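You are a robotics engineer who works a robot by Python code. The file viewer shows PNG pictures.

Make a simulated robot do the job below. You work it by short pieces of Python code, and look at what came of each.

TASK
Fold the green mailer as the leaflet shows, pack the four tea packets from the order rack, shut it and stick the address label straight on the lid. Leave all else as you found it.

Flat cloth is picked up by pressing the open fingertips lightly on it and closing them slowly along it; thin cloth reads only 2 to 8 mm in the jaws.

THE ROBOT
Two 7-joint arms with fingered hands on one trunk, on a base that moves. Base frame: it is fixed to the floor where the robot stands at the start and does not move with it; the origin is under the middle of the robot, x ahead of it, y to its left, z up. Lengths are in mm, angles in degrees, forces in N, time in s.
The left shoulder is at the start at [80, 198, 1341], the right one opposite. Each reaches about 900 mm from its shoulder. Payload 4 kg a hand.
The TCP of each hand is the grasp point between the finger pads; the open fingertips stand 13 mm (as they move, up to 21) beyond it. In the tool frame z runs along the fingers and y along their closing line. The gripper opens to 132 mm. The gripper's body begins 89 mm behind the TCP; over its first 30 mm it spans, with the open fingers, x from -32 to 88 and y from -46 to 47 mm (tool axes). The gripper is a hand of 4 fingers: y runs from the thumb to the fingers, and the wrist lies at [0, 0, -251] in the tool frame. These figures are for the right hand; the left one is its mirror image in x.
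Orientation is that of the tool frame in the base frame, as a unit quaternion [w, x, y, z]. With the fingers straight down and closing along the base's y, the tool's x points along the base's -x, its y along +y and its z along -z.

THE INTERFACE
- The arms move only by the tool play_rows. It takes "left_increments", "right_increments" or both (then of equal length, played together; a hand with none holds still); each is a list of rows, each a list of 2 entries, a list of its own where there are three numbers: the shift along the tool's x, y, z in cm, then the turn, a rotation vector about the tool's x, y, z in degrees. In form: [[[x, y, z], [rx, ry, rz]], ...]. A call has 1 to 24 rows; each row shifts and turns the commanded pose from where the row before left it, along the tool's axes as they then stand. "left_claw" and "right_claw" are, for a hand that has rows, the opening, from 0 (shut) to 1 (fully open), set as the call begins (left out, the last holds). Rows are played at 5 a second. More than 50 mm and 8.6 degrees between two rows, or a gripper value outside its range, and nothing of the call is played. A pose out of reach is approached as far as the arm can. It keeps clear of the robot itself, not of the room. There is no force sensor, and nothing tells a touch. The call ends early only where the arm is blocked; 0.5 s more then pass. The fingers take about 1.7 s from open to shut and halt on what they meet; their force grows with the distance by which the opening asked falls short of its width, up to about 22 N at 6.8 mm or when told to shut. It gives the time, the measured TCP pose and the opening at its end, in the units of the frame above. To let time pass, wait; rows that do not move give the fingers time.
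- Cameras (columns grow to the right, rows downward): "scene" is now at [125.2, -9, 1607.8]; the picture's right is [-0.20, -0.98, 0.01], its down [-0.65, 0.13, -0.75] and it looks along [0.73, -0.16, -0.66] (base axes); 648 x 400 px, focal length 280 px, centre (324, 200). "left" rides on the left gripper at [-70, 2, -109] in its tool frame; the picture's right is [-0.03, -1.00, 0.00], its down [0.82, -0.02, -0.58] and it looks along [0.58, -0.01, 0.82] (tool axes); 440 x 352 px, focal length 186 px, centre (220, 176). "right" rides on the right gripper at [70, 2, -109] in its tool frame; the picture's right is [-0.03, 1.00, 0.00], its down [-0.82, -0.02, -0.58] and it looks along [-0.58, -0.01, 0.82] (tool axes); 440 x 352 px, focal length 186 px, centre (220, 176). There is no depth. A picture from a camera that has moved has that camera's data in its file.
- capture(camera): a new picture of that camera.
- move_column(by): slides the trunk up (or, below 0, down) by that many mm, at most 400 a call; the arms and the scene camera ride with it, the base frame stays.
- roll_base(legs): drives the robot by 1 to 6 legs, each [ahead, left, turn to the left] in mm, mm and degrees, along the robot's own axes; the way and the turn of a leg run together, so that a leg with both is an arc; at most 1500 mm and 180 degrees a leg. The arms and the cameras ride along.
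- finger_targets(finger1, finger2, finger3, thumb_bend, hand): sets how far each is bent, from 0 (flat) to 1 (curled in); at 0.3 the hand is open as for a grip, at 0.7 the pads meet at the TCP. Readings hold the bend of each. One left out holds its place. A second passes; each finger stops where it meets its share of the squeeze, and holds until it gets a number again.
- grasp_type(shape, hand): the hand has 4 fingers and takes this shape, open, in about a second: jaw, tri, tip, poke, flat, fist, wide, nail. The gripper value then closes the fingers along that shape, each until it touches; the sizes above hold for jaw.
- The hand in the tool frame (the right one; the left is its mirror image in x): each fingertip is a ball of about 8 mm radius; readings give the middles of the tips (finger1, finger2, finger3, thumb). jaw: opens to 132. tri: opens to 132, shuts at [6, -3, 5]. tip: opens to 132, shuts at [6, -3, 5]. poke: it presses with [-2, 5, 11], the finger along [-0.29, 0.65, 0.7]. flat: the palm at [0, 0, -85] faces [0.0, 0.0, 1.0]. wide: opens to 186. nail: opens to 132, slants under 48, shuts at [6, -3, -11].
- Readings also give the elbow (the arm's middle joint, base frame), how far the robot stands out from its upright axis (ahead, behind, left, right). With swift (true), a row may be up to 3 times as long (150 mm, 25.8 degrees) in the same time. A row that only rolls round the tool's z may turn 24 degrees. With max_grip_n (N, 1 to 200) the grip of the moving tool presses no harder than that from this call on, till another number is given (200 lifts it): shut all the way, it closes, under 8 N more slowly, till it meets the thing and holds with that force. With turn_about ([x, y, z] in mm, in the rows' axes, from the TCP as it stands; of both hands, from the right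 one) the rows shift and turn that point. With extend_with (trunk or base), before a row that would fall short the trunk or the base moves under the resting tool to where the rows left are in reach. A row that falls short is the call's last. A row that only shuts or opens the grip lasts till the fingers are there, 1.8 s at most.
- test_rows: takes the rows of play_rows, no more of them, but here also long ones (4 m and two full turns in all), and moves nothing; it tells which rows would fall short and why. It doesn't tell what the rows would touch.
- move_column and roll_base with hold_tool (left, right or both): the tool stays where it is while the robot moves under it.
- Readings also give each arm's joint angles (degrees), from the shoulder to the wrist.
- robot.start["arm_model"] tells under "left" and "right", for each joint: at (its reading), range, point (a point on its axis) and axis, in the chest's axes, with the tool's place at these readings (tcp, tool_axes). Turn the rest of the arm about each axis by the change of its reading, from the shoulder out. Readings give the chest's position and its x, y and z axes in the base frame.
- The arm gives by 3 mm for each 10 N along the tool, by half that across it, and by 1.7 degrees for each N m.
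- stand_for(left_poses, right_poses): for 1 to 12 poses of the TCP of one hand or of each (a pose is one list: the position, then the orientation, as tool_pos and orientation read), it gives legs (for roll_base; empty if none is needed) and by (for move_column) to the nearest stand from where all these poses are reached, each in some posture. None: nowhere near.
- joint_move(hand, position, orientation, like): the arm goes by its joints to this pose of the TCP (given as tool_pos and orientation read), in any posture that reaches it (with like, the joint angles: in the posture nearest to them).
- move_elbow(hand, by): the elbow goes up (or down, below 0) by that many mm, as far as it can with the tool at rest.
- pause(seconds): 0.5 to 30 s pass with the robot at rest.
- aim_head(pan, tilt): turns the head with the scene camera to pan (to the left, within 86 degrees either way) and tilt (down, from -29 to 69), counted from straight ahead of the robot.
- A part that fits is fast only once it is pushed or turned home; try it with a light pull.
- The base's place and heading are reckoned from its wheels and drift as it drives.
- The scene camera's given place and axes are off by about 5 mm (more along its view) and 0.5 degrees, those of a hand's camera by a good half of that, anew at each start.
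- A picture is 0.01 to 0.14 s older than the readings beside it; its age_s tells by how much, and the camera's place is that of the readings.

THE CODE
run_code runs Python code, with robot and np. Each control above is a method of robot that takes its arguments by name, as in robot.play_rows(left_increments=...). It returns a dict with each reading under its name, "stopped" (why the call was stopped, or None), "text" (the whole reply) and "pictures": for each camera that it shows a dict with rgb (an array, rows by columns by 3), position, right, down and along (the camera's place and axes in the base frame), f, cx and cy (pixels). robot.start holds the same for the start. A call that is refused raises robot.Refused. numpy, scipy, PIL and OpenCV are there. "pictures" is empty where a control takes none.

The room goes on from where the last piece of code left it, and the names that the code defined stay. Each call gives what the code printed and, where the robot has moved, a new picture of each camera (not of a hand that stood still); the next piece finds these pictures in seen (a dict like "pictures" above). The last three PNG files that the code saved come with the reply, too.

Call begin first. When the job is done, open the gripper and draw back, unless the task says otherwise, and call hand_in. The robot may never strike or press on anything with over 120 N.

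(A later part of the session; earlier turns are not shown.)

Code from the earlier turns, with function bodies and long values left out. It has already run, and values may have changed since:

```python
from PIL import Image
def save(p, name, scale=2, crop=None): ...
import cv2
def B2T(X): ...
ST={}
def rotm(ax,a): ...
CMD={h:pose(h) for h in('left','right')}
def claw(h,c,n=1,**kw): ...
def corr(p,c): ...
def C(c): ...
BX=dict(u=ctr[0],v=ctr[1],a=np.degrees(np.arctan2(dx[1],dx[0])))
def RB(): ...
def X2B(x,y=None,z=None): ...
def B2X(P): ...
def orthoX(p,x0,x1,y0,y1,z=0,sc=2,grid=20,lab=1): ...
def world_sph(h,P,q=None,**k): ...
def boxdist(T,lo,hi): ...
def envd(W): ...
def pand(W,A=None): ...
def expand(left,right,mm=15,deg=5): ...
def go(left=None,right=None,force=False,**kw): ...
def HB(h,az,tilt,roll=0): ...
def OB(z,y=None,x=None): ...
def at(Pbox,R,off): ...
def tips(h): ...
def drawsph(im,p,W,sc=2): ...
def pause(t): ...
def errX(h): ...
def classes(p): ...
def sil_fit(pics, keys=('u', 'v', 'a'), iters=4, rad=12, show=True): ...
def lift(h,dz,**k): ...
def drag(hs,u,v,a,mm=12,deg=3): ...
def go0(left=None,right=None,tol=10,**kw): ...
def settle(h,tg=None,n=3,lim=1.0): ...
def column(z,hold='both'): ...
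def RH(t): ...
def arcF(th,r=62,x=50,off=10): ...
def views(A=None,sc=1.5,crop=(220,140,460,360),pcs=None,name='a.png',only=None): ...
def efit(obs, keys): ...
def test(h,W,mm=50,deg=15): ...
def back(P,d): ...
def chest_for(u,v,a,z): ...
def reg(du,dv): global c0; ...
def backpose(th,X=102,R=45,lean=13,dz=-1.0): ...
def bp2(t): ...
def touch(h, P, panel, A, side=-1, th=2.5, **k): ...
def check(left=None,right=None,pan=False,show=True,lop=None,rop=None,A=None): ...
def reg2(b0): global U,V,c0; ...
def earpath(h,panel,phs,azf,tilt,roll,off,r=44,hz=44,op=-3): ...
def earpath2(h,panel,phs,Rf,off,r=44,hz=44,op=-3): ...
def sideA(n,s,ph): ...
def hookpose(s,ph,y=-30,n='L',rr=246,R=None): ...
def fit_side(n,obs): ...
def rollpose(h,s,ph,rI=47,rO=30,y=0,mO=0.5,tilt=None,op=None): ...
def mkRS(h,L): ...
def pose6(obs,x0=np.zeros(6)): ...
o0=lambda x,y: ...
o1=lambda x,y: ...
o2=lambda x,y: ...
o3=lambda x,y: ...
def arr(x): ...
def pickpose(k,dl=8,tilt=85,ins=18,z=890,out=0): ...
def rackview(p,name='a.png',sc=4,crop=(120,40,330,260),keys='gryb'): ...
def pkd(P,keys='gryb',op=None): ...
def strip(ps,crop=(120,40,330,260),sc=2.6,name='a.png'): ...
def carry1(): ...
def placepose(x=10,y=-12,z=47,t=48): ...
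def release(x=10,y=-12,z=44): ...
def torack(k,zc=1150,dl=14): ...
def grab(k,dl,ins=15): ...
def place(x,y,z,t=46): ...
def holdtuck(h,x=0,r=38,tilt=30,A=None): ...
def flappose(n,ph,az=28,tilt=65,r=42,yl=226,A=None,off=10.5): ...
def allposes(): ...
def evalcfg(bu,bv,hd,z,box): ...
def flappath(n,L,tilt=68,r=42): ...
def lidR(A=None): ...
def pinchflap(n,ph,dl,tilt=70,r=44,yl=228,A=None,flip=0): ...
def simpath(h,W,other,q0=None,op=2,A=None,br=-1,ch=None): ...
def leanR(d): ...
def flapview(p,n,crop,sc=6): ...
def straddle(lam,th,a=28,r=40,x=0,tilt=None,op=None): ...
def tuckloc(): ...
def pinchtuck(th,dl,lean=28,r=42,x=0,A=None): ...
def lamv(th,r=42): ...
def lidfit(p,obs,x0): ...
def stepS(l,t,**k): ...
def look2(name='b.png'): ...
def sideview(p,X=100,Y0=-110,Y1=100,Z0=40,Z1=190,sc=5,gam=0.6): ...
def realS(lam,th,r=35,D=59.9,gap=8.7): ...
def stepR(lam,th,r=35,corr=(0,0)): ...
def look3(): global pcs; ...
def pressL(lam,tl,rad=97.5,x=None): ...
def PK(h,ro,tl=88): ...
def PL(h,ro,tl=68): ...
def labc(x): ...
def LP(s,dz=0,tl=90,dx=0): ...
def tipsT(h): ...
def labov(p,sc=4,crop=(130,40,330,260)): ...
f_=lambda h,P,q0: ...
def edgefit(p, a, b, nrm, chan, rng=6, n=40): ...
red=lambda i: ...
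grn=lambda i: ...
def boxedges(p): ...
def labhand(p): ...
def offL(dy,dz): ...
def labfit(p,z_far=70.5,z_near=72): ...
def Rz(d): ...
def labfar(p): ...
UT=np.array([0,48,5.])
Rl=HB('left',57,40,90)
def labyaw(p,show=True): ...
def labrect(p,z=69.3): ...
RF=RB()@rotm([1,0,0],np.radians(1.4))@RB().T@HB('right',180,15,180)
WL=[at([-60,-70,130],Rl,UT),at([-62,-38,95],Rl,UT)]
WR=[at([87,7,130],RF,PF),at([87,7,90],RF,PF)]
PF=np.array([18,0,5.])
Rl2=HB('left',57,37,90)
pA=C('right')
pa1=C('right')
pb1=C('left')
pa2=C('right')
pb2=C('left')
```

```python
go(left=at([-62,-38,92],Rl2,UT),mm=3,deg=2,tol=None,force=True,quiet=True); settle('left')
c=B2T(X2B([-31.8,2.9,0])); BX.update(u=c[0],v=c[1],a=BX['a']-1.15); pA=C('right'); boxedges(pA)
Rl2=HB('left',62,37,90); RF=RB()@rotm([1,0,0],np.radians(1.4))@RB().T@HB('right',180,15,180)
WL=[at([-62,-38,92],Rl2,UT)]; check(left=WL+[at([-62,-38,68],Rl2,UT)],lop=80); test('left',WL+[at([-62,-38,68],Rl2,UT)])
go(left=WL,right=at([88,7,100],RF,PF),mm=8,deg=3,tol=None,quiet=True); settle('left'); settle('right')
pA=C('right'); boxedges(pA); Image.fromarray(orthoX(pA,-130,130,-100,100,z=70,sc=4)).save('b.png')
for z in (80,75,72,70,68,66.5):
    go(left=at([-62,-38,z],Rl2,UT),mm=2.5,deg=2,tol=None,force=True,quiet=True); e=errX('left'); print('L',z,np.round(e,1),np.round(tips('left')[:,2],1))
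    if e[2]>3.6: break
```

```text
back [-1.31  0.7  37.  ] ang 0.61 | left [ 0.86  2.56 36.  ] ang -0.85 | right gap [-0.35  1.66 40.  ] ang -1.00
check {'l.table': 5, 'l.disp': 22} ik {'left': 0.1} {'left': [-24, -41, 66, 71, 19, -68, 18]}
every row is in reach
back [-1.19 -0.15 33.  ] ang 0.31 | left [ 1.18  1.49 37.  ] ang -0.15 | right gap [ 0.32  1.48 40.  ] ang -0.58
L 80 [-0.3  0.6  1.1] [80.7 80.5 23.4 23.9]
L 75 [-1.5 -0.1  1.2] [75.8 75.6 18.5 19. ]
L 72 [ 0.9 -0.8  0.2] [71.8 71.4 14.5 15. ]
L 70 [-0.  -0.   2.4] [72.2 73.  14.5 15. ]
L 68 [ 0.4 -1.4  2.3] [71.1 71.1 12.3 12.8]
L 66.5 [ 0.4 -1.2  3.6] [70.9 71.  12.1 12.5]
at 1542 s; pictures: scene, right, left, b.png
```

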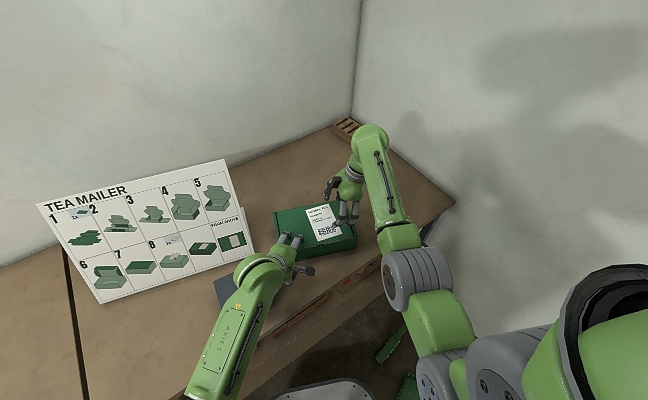

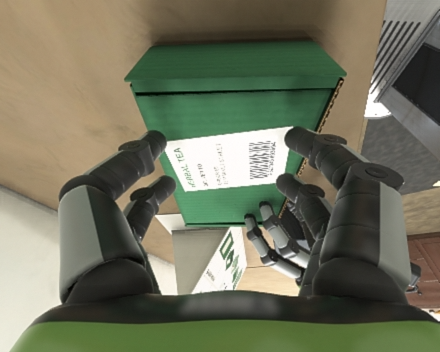

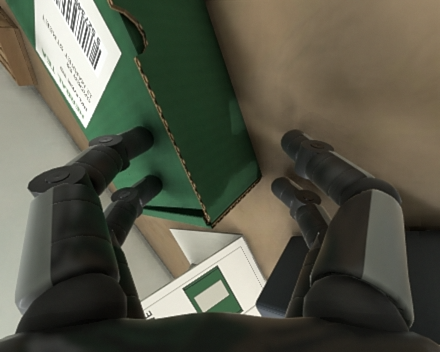

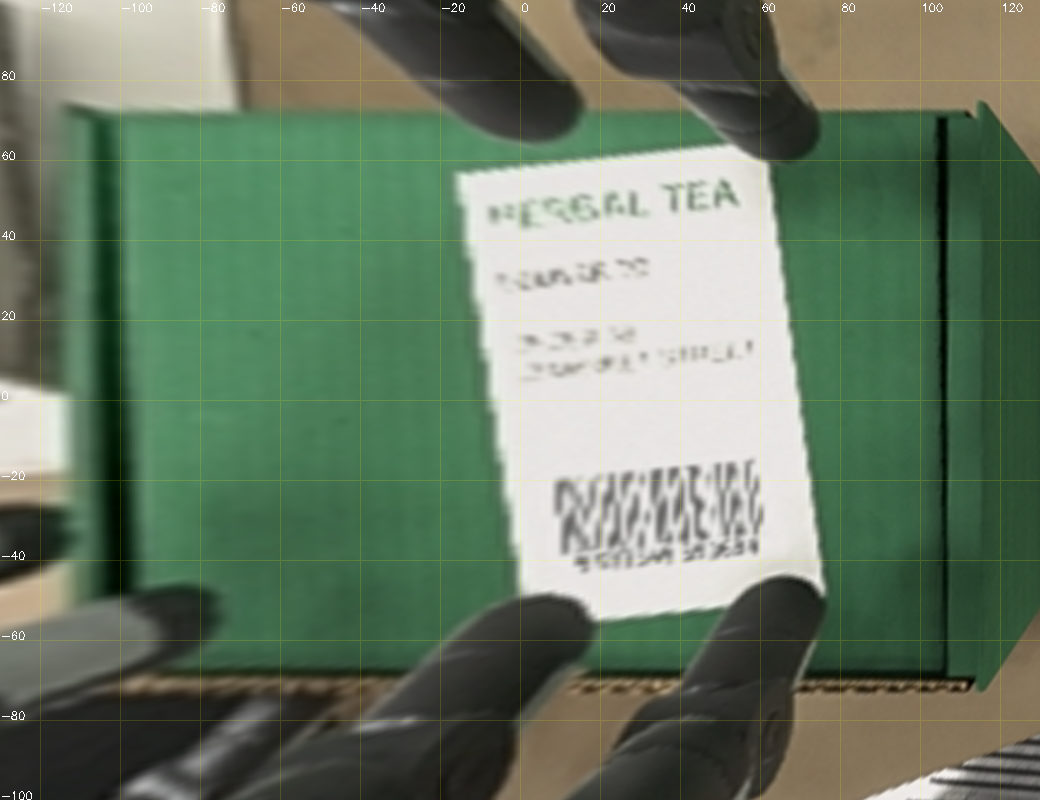

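```python
go(right=at([87,7,84],RF,PF),mm=4,deg=3,tol=None,force=True,quiet=True); settle('right',lim=0.8); print(np.round(tips('right')[[0,3]],1).tolist())
for z in (79,77,75.5,74.5,73.5,72.5):
    go(right=at([87,7,z],RF,PF),mm=1.5,deg=2,tol=None,force=True,quiet=True); e=errX('right'); print('R',z,np.round(e,1),np.round(tips('right')[[0,3]],1).tolist())
    if e[2]>1.6 and z<76: break
ZF=z; pA=C('right'); save(pA,'a.png',5,(110,80,350,250))
```

```text
[[86.9, -39.6, 82.8], [87.6, 53.9, 85.5]]
R 79 [ 0.2  1.2 -0.3] [[87.5, -38.4, 77.1], [88.4, 55.0, 79.8]]
R 77 [ 0.5 -0.6 -0.9] [[87.8, -40.3, 74.5], [88.9, 53.2, 77.3]]
R 75.5 [ 0.3  0.2 -0.3] [[87.7, -39.4, 73.8], [88.6, 54.0, 76.3]]
R 74.5 [0.4 0.5 0.7] [[87.8, -39.1, 73.8], [88.7, 54.4, 76.3]]
R 73.5 [1.1 0.9 4.1] [[88.0, -40.5, 76.5], [89.4, 54.7, 78.7]]
at 1547 s; pictures: scene, right, a.png
```

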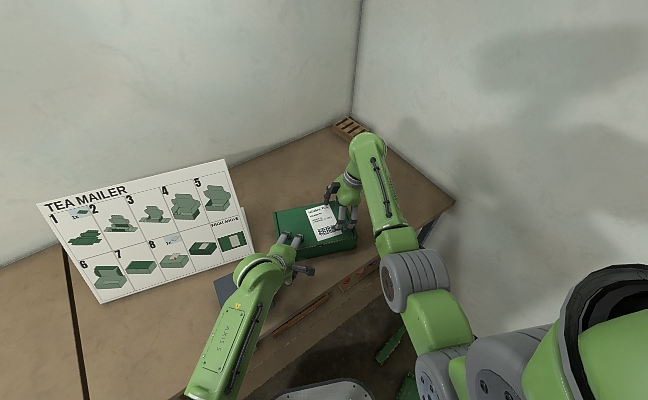

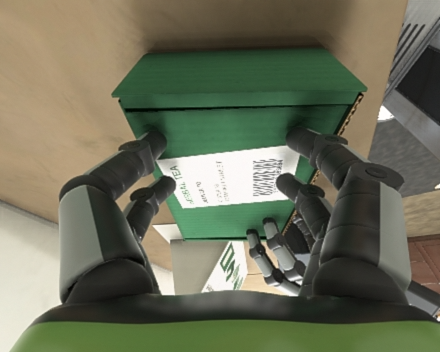

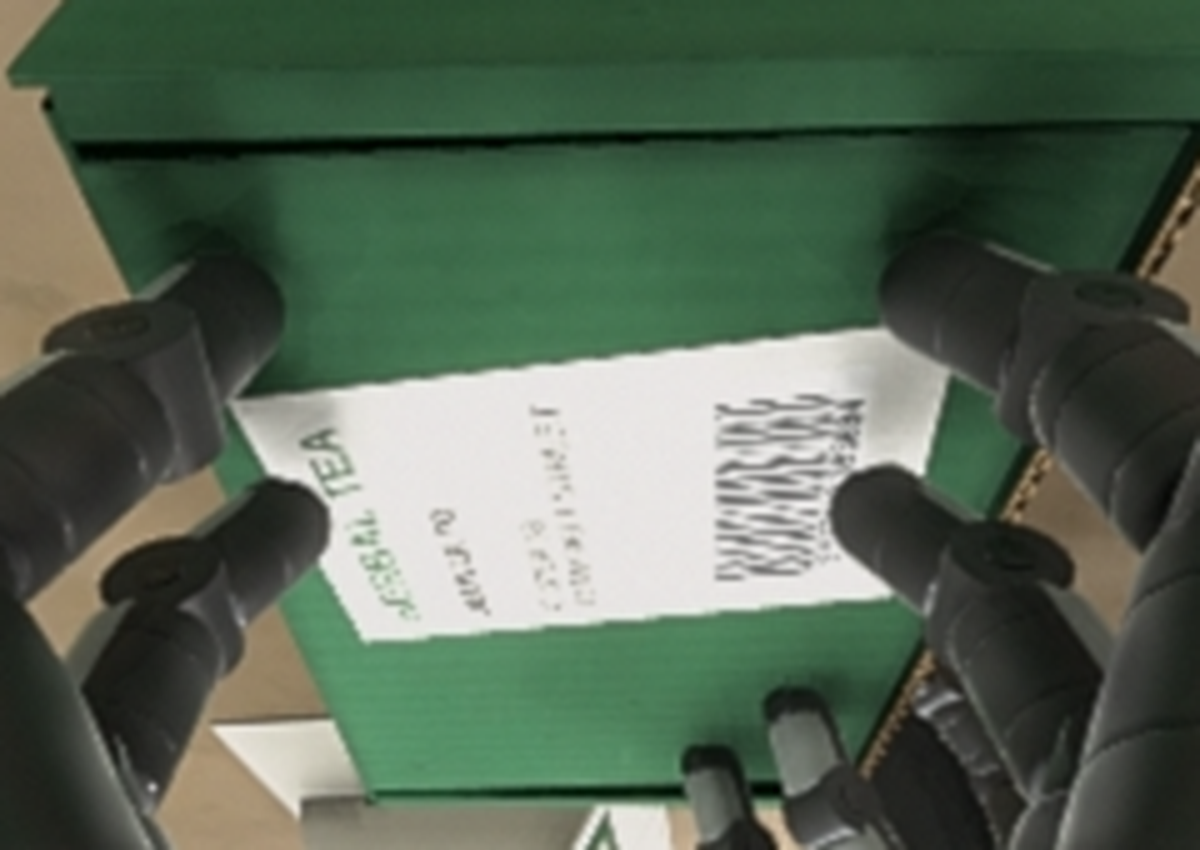

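```python
def labedge(p,x0=59,rng=20):
    r=edgefit(p,[x0,-20,68.5],[x0,35,69.8],[1,0,0],red,rng); g=edgefit(p,[103,-30,70],[103,45,70],[1,0,0],lambda i:i[...,1],2.5)
    print('edge X(-20) %.1f X(35) %.1f yaw %.2f n %d | lid edge %.1f %.1f'%(x0+r[0],x0+r[1],np.degrees(-(r[1]-r[0])/55),r[2],103+g[0],103+g[1]))
labedge(pA,62,14)
for x,y in ((81,7),(77,6.5),(73,5.5)):
    go(right=at([x,y,74],RF,PF),mm=1.2,deg=2,tol=None,force=True,quiet=True); print(x,np.round(errX('right'),1),np.round(tips('right')[[0,3]],1).tolist(),np.round(errX('left'),1)); pA=C('right'); labedge(pA,62,14)
save(pA,'a.png',5,(110,80,350,250)); Image.fromarray(orthoX(pA,-130,130,-100,100,z=70,sc=4)).save('b.png')
```

```text
edge X(-20) 70.6 X(35) 64.1 yaw 6.74 n 40 | lid edge 104.5 103.8
81 [0.1 0.9 2.2] [[81.8, -38.6, 75.2], [81.1, 55.4, 75.8]] [-0.4  0.6  6.3]
edge X(-20) 69.5 X(35) 63.1 yaw 6.71 n 39 | lid edge 103.6 102.7
77 [ 1.2 -0.4  3. ] [[78.7, -40.0, 75.7], [79.7, 52.7, 77.4]] [-0.4  0.9  6.2]
edge X(-20) 70.6 X(35) 64.2 yaw 6.68 n 39 | lid edge 104.3 104.1
73 [0.3 1.1 1.8] [[73.0, -40.3, 74.5], [73.1, 54.0, 76.6]] [-0.6  0.6  6.1]
edge X(-20) 70.0 X(35) 63.6 yaw 6.61 n 39 | lid edge 104.3 103.7
at 1552 s; pictures: scene, right, a.png, b.png
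```

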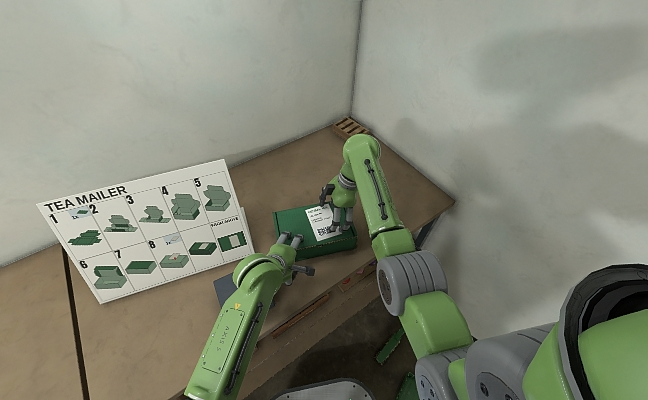

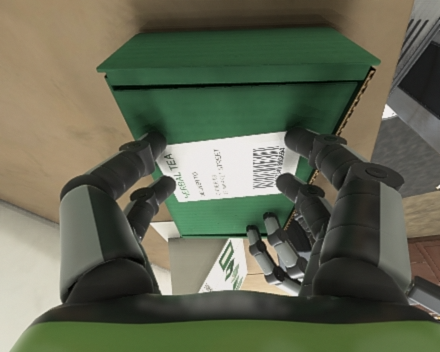

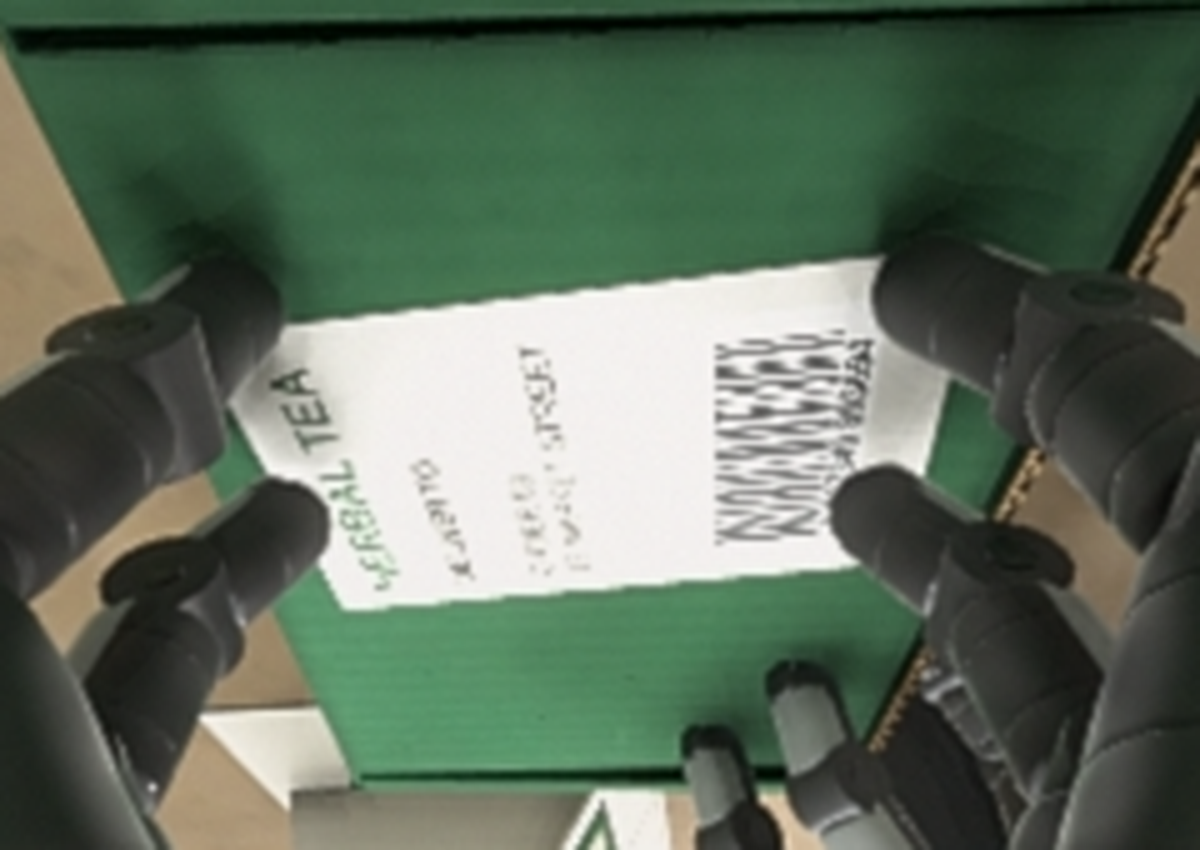

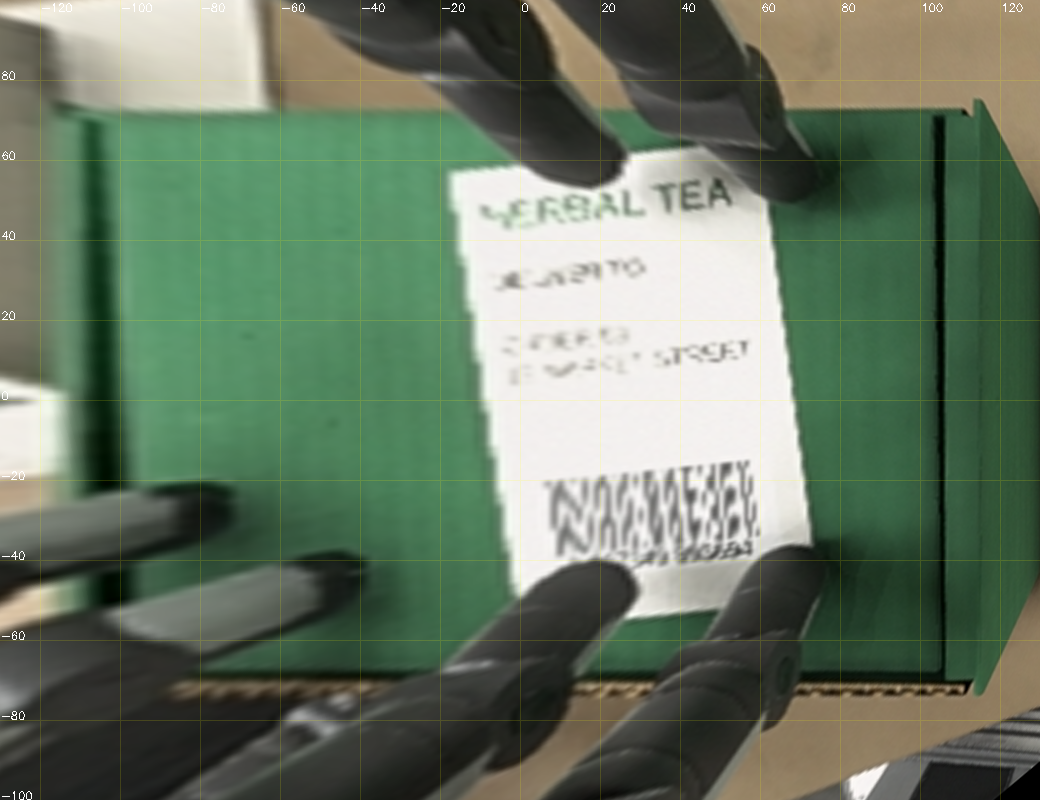

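```python
for x,y in ((69.5,5),(66,4.5)):
    go(right=at([x,y,74.3],RF,PF),mm=1.2,deg=2,tol=None,force=True,quiet=True); print(x,np.round(errX('right'),1),np.round(tips('right')[[0,3]],1).tolist(),np.round(errX('left'),1)); pA=C('right'); labedge(pA,62,14)
save(pA,'a.png',5,(110,80,350,250)); Image.fromarray(orthoX(pA,-130,130,-100,100,z=70,sc=4)).save('b.png')
```

```text
69.5 [1.8 0.9 2.4] [[71.1, -40.9, 75.4], [71.5, 52.9, 78.0]] [-0.4  0.9  5.9]
edge X(-20) 69.2 X(35) 63.6 yaw 5.89 n 39 | lid edge 104.2 104.4
66 [1.4 1.4 3.2] [[67.3, -41.5, 76.9], [67.6, 52.9, 78.8]] [-0.5  0.7  6.2]
edge X(-20) 65.4 X(35) 61.5 yaw 4.09 n 40 | lid edge 104.3 104.1
at 1553 s; pictures: scene, right, a.png, b.png
```

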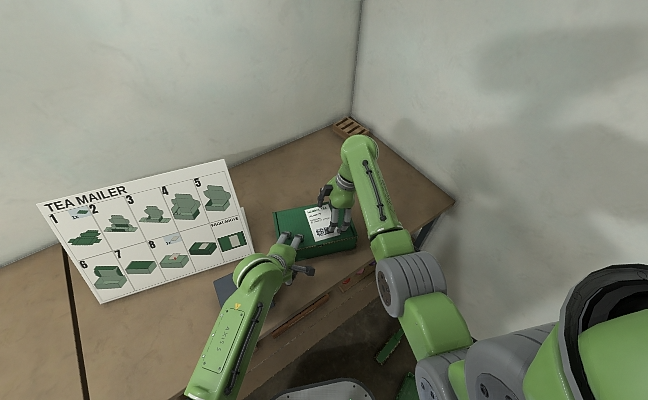

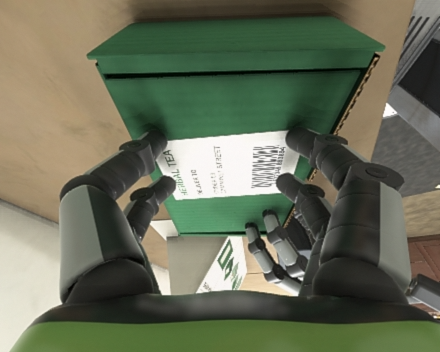

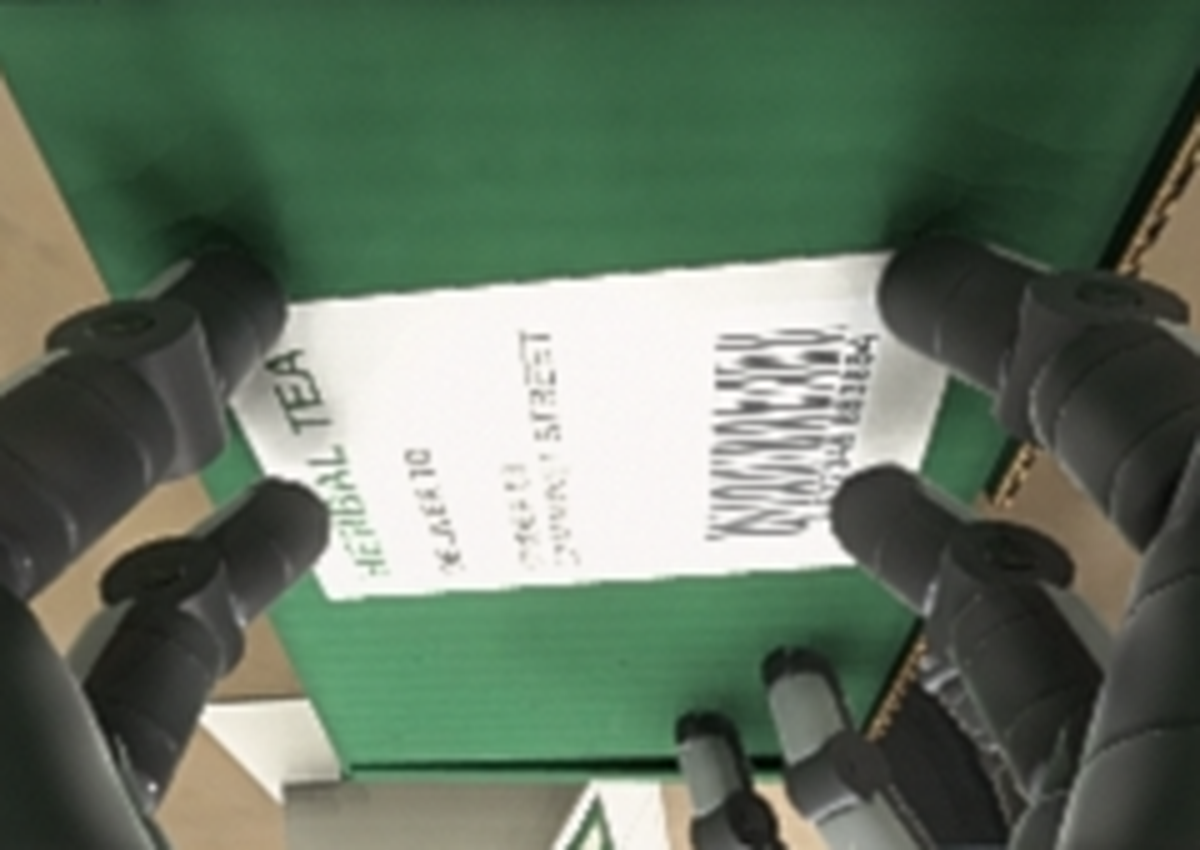

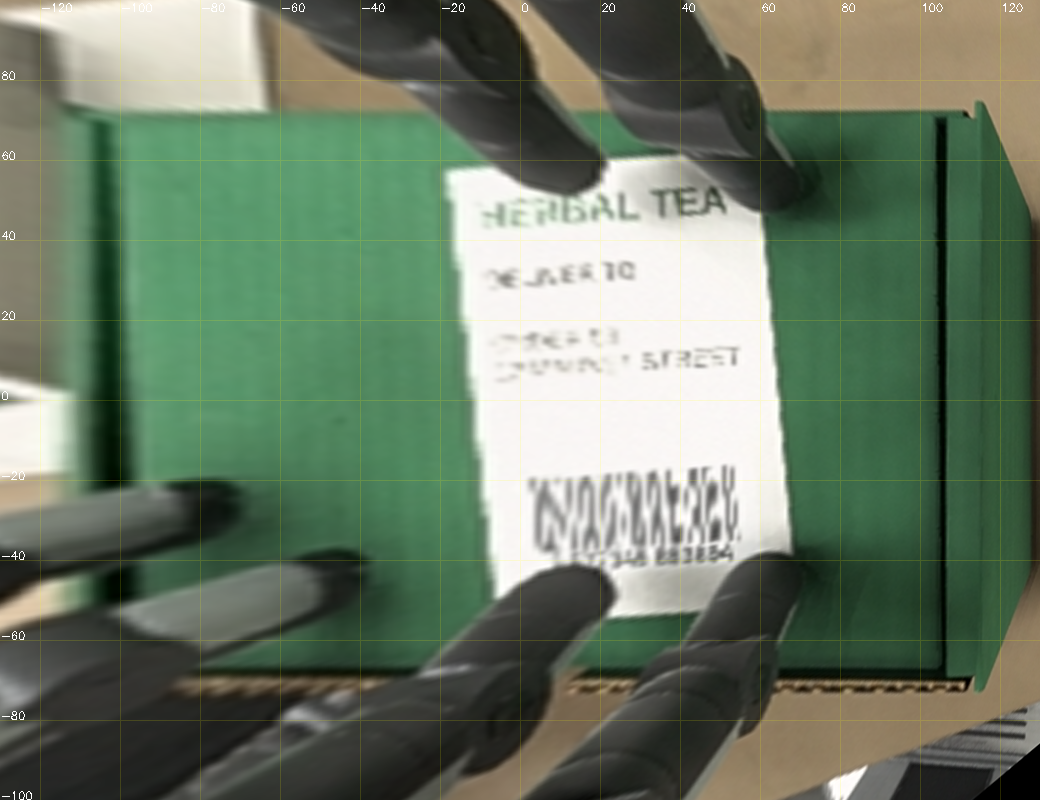

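```python
def labedge(p,x0=59,rng=20):
    r=edgefit(p,[x0,-25,68.4],[x0,35,69.8],[1,0,0],red,rng); b1=edgefit(p,[-90,71.5,70],[-65,71.5,70],[0,1,0],red,4); b2=edgefit(p,[75,71.5,70],[100,71.5,70],[0,1,0],red,4); g=edgefit(p,[103,-30,70],[103,45,70],[1,0,0],lambda i:i[...,1],2.5)
    y=np.degrees(-(r[1]-r[0])/60); print('edge X(-25) %.1f X(35) %.1f yaw %.2f n %d | lid edge %.1f %.1f back yaw %.2f'%(x0+r[0],x0+r[1],y,r[2],103+g[0],103+g[1],np.degrees((np.mean(b2[:2])-np.mean(b1[:2]))/165))); return y
x,y=66,4.5
for i in range(6):
    yw=labedge(pA,60,10) if i==0 else yw
    dx=min(3,max(0.8,yw*1.6)); x-=dx; y-=0.15*dx
    go(right=at([x,y,74.5],RF,PF),mm=0.8,deg=2,tol=None,force=True,quiet=True); print(round(x,1),np.round(errX('right'),1),np.round(tips('right')[[0,3]],1).tolist()); pA=C('right'); yw=labedge(pA,60,10)
    if yw<0.5 or x<56: break
save(pA,'a.png',5,(110,80,350,250)); Image.fromarray(orthoX(pA,-130,130,-100,100,z=70,sc=4)).save('b.png')
```

```text
edge X(-25) 65.9 X(35) 61.4 yaw 4.29 n 40 | lid edge 104.3 104.1 back yaw 0.08
63 [2.5 0.9 2.9] [[65.5, -42.4, 76.7], [65.7, 52.0, 78.8]]
edge X(-25) 65.0 X(35) 60.7 yaw 4.11 n 40 | lid edge 104.1 104.6 back yaw 0.07
60 [ 0.9 -0.   2.2] [[60.5, -43.5, 75.8], [60.2, 50.8, 77.5]]
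edge X(-25) 60.9 X(35) 55.4 yaw 5.26 n 40 | lid edge 103.8 104.6 back yaw 0.09
57 [0.  0.  1.9] [[56.6, -43.9, 75.5], [57.4, 50.1, 77.2]]
edge X(-25) 55.3 X(35) 50.0 yaw 5.05 n 40 | lid edge 104.3 104.0 back yaw 0.21
54 [ 1.2 -0.5  1.2] [[54.7, -43.0, 73.8], [55.5, 49.1, 76.5]]
edge X(-25) 50.2 X(35) 56.0 yaw -5.59 n 31 | lid edge 104.3 104.2 back yaw 0.01
at 1558 s; pictures: scene, right, a.png, b.png
```

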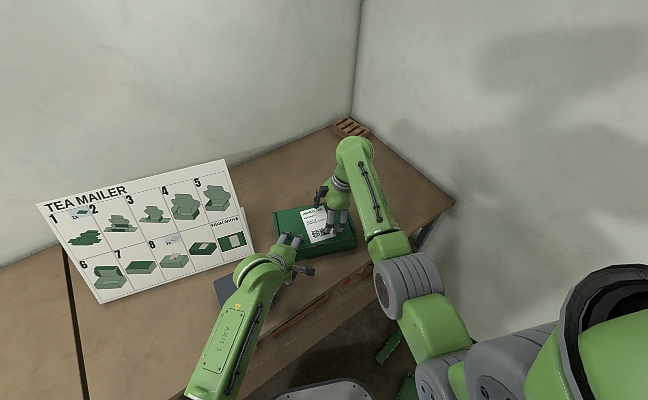

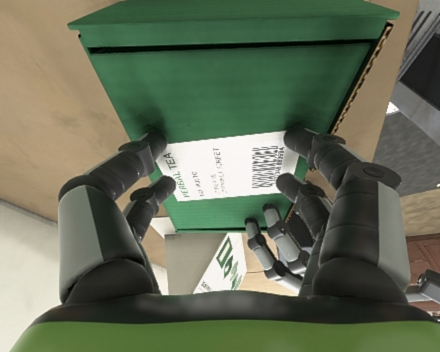

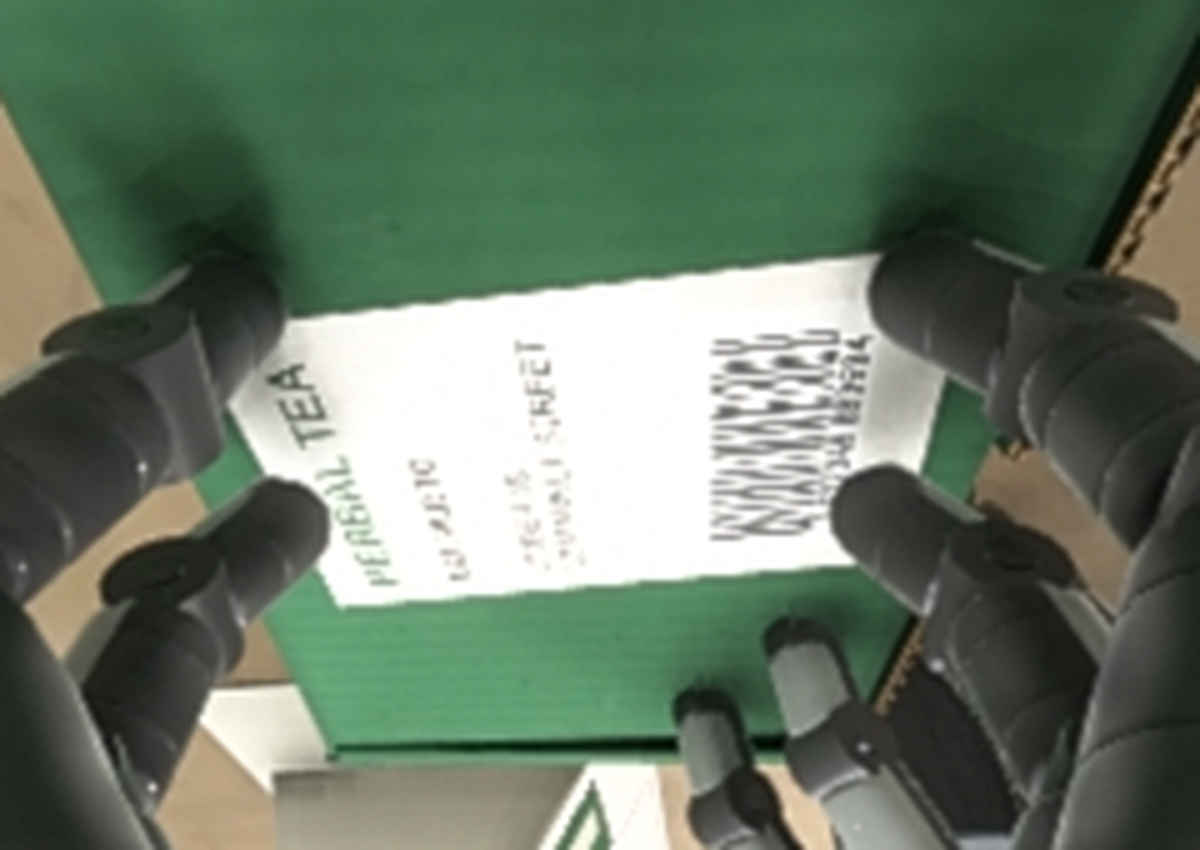

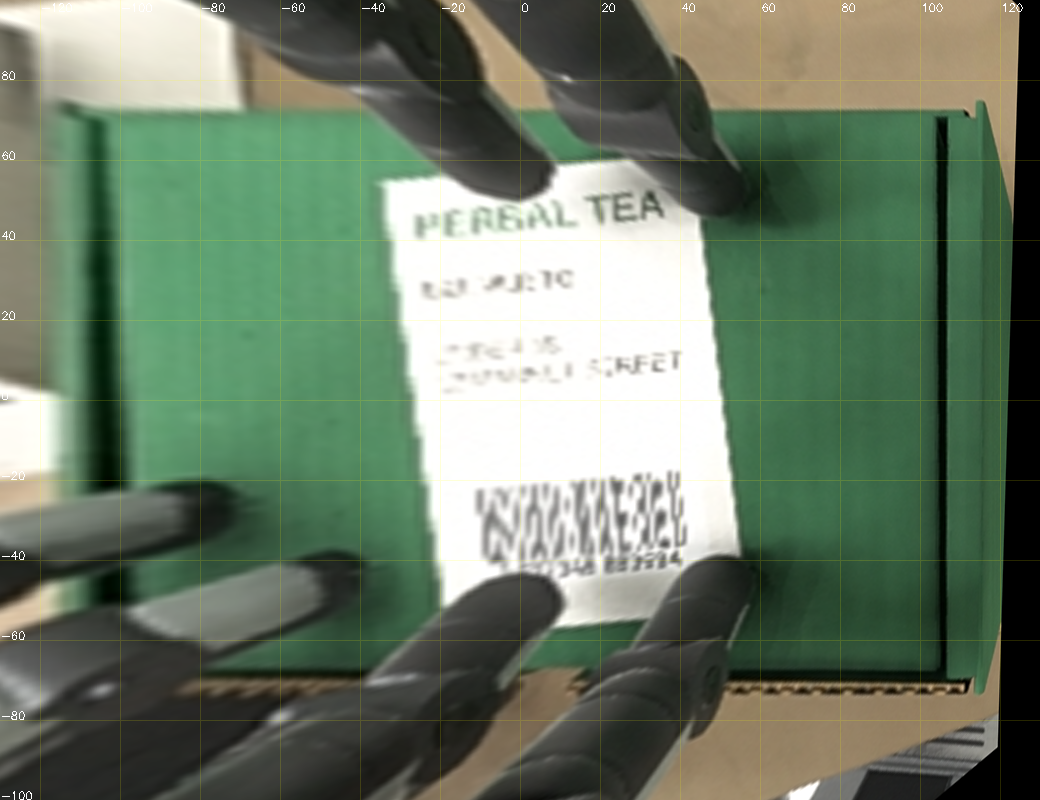

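```python
NT=np.array([18,47.,5]); Pc,Rc=CMD['right']; n0=B2X(Pc+Rc@NT); print(n0)
def labedge(p,x0=59,rng=20):
    r=edgefit(p,[x0,-25,68.4],[x0,35,69.8],[1,0,0],red,rng); g=edgefit(p,[103,-30,70],[103,45,70],[1,0,0],lambda i:i[...,1],2.5)
    y=np.degrees(-(r[1]-r[0])/60); print('edge X(-25) %.1f X(35) %.1f yaw %.2f n %d | lid edge %.1f %.1f'%(x0+r[0],x0+r[1],y,r[2],103+g[0],103+g[1])); return y
labedge(pA,54,16)
for a,dx in ((-3,1),(-6,3)):
    go(right=at(n0+[dx,0,0],Rz(a)@RF,NT),mm=0.8,deg=0.6,tol=None,force=True,quiet=True); print(a,np.round(errX('right'),1),np.round(tips('right')[[0,3]],1).tolist()); pA=C('right'); yw=labedge(pA,54,16)
save(pA,'a.png',5,(110,80,350,250)); Image.fromarray(orthoX(pA,-130,130,-100,100,z=70,sc=4)).save('b.png')
```

```text
[ 54.   -44.29  73.35]
edge X(-25) 52.4 X(35) 46.1 yaw 6.01 n 40 | lid edge 104.3 104.2
-3 [-1.1  1.1  2.1] [[53.1, -43.0, 75.1], [58.0, 50.7, 76.3]]
edge X(-25) 52.8 X(35) 46.5 yaw 6.01 n 40 | lid edge 104.3 104.5
-6 [-0.4  2.2  2. ] [[56.6, -42.7, 74.5], [65.7, 51.5, 76.2]]
edge X(-25) 53.4 X(35) 47.0 yaw 6.10 n 40 | lid edge 104.2 104.5
at 1561 s; pictures: scene, right, a.png, b.png
```

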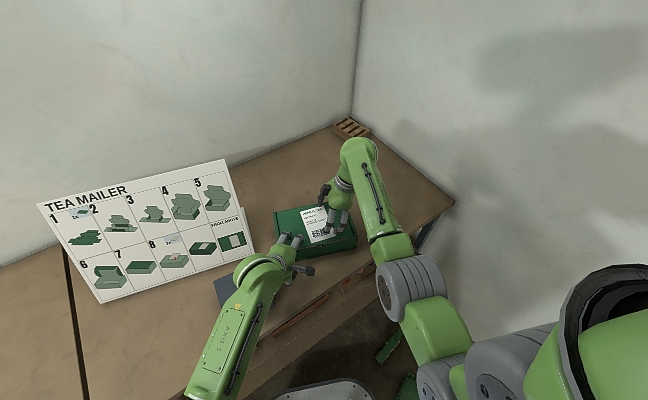

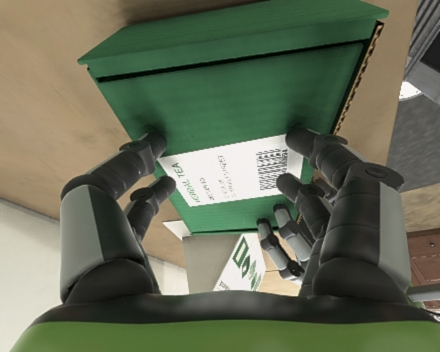

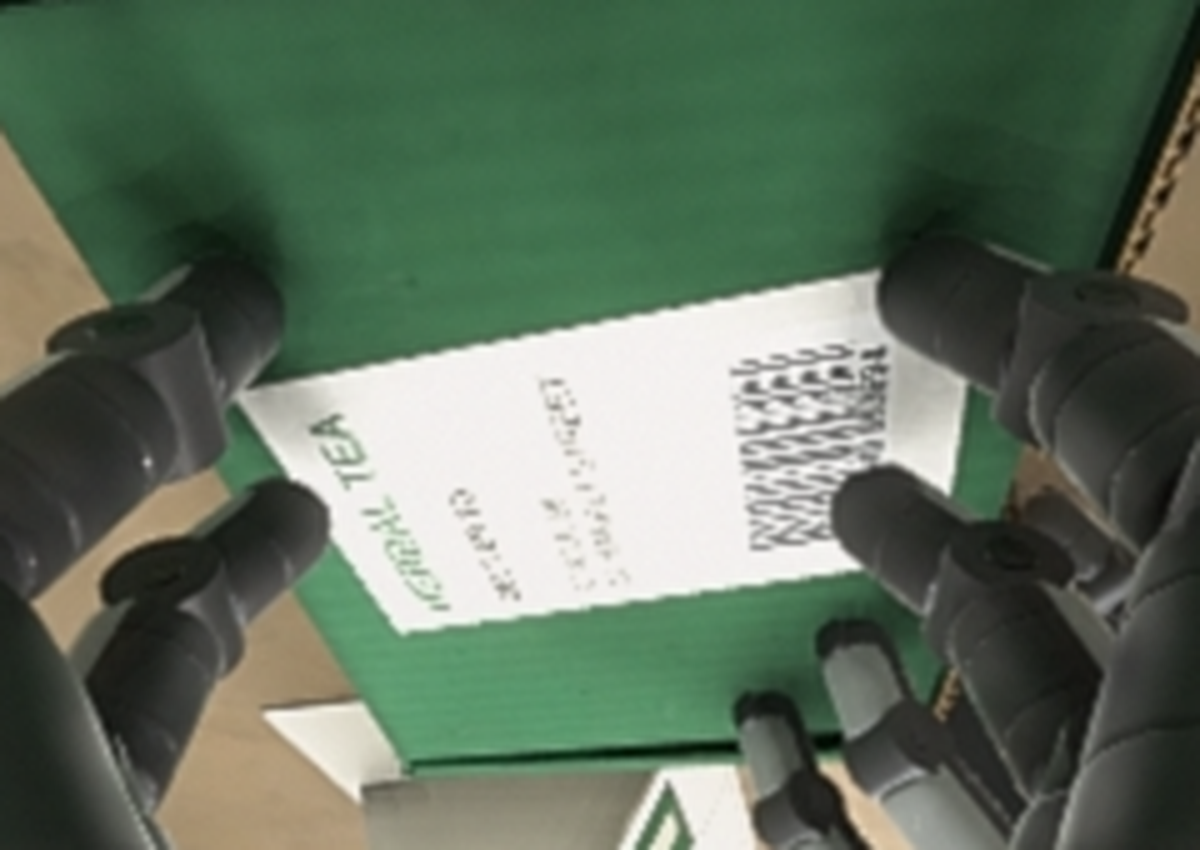

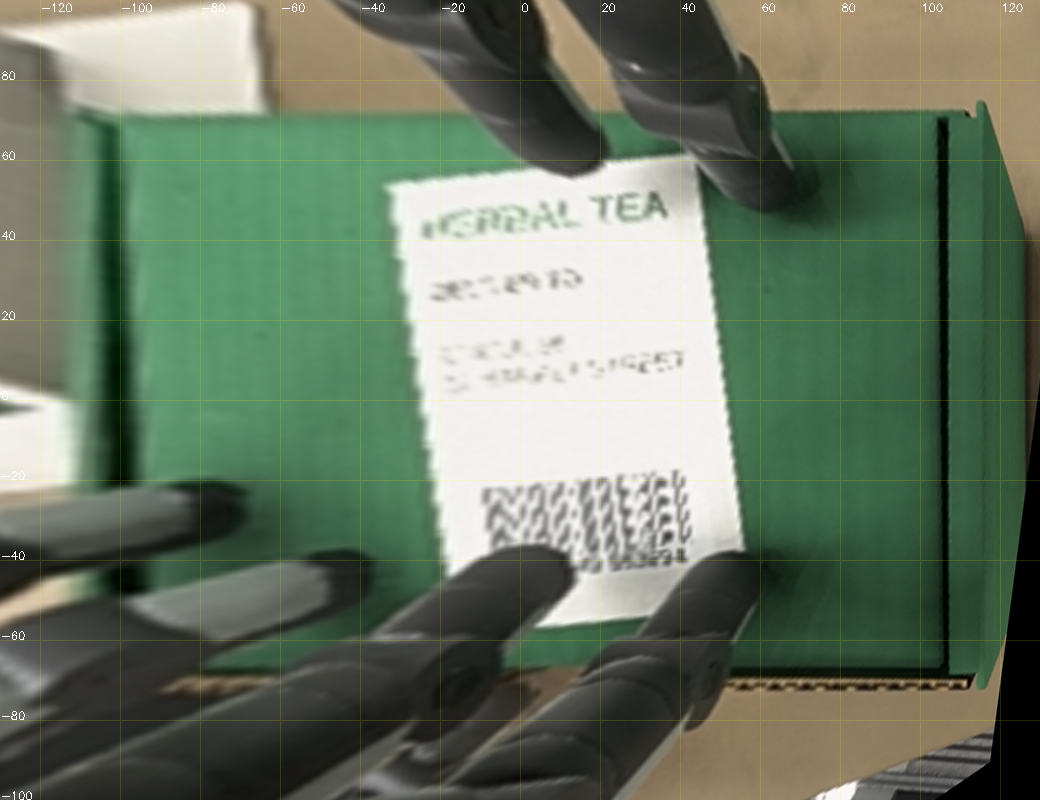

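```python
go(right=at(n0+[8,0,3],Rz(-6)@RF,NT),mm=1.5,deg=2,tol=None,force=True,quiet=True)
go(right=at(n0+[10,0,30],Rz(-3)@RF,NT),mm=5,deg=2,tol=None,force=True,quiet=True)
go(left=at([-62,-38,88],Rl2,UT),mm=3,deg=2,tol=None,force=True,quiet=True)
Rl3=HB('left',70,37,90)
mn=check(left=[at([-79,-46,88],Rl3,UT),at([-79,-46,67],Rl3,UT)],lop=80)
go(left=at([-79,-46,86],Rl3,UT),mm=6,deg=3,tol=None,quiet=True); settle('left')
for z in (78,73,70,68,66.5):
    go(left=at([-79,-46,z],Rl3,UT),mm=2.5,deg=2,tol=None,force=True,quiet=True); e=errX('left'); print('L',z,np.round(e,1),np.round(tips('left')[:2],1).tolist())
    if e[2]>4: break
claw('right',50/132,4); print(ST['right_fingertips'])
RG=Rz(18)@RB()@rotm([1,0,0],np.radians(-4.5))@RB().T@HB('right',180,12,180); TH=np.array([18,-33,5.])
WR=[at([20,48,110],RG,TH),at([-44,46,100],RG,TH),at([-44,46,76],RG,TH),at([-20,44,76],RG,TH)]
check(right=WR,rop=50); test('right',WR); P,R=WR[2]; print(np.round([B2X(P+R@np.array(t)) for t in ST['right_fingertips']],1))
```

```text
check {'l.table': 4, 'l.disp': 13} ik {'left': 0.1} {'left': [-27, -45, 66, 73, 11, -68, 31]}
L 78 [-0.2  1.3 -0.7] [[-62.6, -49.4, 77.0], [-96.3, -38.3, 77.2]]
L 73 [-0.4 -0.1 -0.6] [[-62.7, -50.9, 72.2], [-96.4, -39.8, 72.5]]
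L 70 [-0.4  0.4  1. ] [[-62.2, -51.0, 72.2], [-96.0, -38.2, 72.4]]
L 68 [-0.3  0.8  2.8] [[-62.1, -50.8, 72.3], [-95.9, -37.9, 72.4]]
L 66.5 [-0.4  0.4  4.6] [[-62.0, -52.1, 72.0], [-95.9, -38.4, 72.7]]
[[18.1, 32.8, 4.9], [-18.1, 33.1, 5.4], [-18.2, -32.5, 4.9], [18.7, -33.3, 4.8]]
check {'hands': 18} ik {'right': 0.2} {'right': [-13, 25, 44, 28, 57, -128, -141]}
every row is in reach
[[-23.6 -16.3  81.2]
 [-57.5 -27.1  88.3]
 [-77.7  35.2  83.6]
 [-43.4  46.5  76. ]]
at 1573 s; pictures: scene, right, left
```

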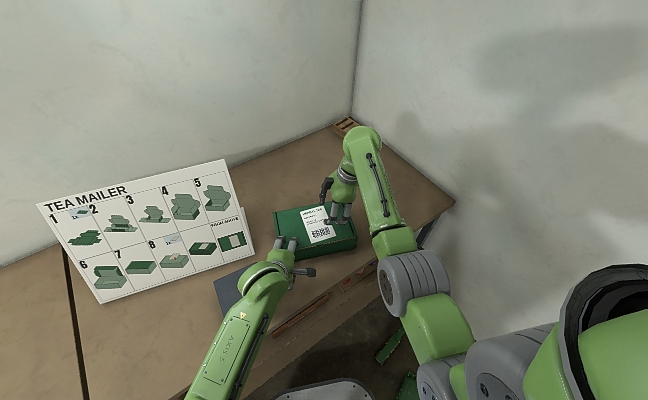

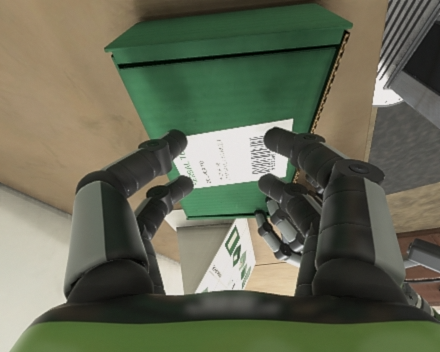

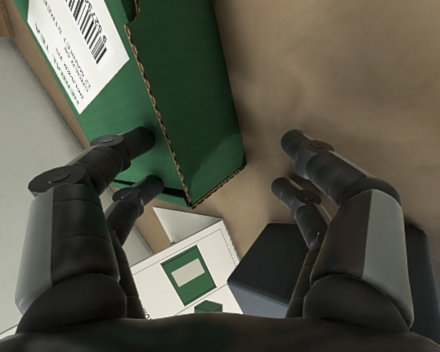

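```python
go(right=WR[:2],mm=10,deg=3,tol=None,quiet=True); go(right=at([-46,45,85],RG,TH),mm=4,deg=3,tol=None,quiet=True); settle('right',lim=0.8)
print(np.round(tips('right'),1))
for z in (80,78,76.5,75.5,74.5):
    go(right=at([-46,45,z],RG,TH),mm=1.2,deg=2,tol=None,force=True,quiet=True); e=errX('right'); print('R',z,np.round(e,1),np.round(tips('right')[[0,3]],1).tolist(),ST['right_fingertips'][3])
    if e[2]>1.2 and z<77: break
ZF=z; pA=C('right'); labedge(pA,54,16); save(pA,'a.png',3); Image.fromarray(orthoX(pA,-130,130,-100,100,z=70,sc=4)).save('b.png'); save(C('left'),'c.png',3)
```

```text
[[-25.1 -17.1  90.8]
 [-58.9 -27.8  97.9]
 [-79.2  34.4  93. ]
 [-44.9  45.8  85.4]]
R 80 [-1.2  0.9 -0.3] [[-26.7, -16.4, 85.0], [-46.7, 46.4, 79.7]] [18.7, -33.3, 4.8]
R 78 [-0.1  0.9 -0.5] [[-25.7, -16.4, 82.7], [-45.9, 46.1, 77.7]] [18.3, -33.1, 4.8]
R 76.5 [0.2 1.3 1. ] [[-25.4, -16.0, 82.5], [-45.6, 46.6, 77.9]] [18.3, -33.1, 4.8]
R 75.5 [-0.8  1.8  2.3] [[-26.4, -15.5, 82.8], [-46.6, 47.1, 78.2]] [18.3, -33.1, 4.8]
edge X(-25) 46.3 X(35) 29.2 yaw 16.30 n 15 | lid edge nan nan
at 1582 s; pictures: scene, right, a.png, b.png, c.png
```

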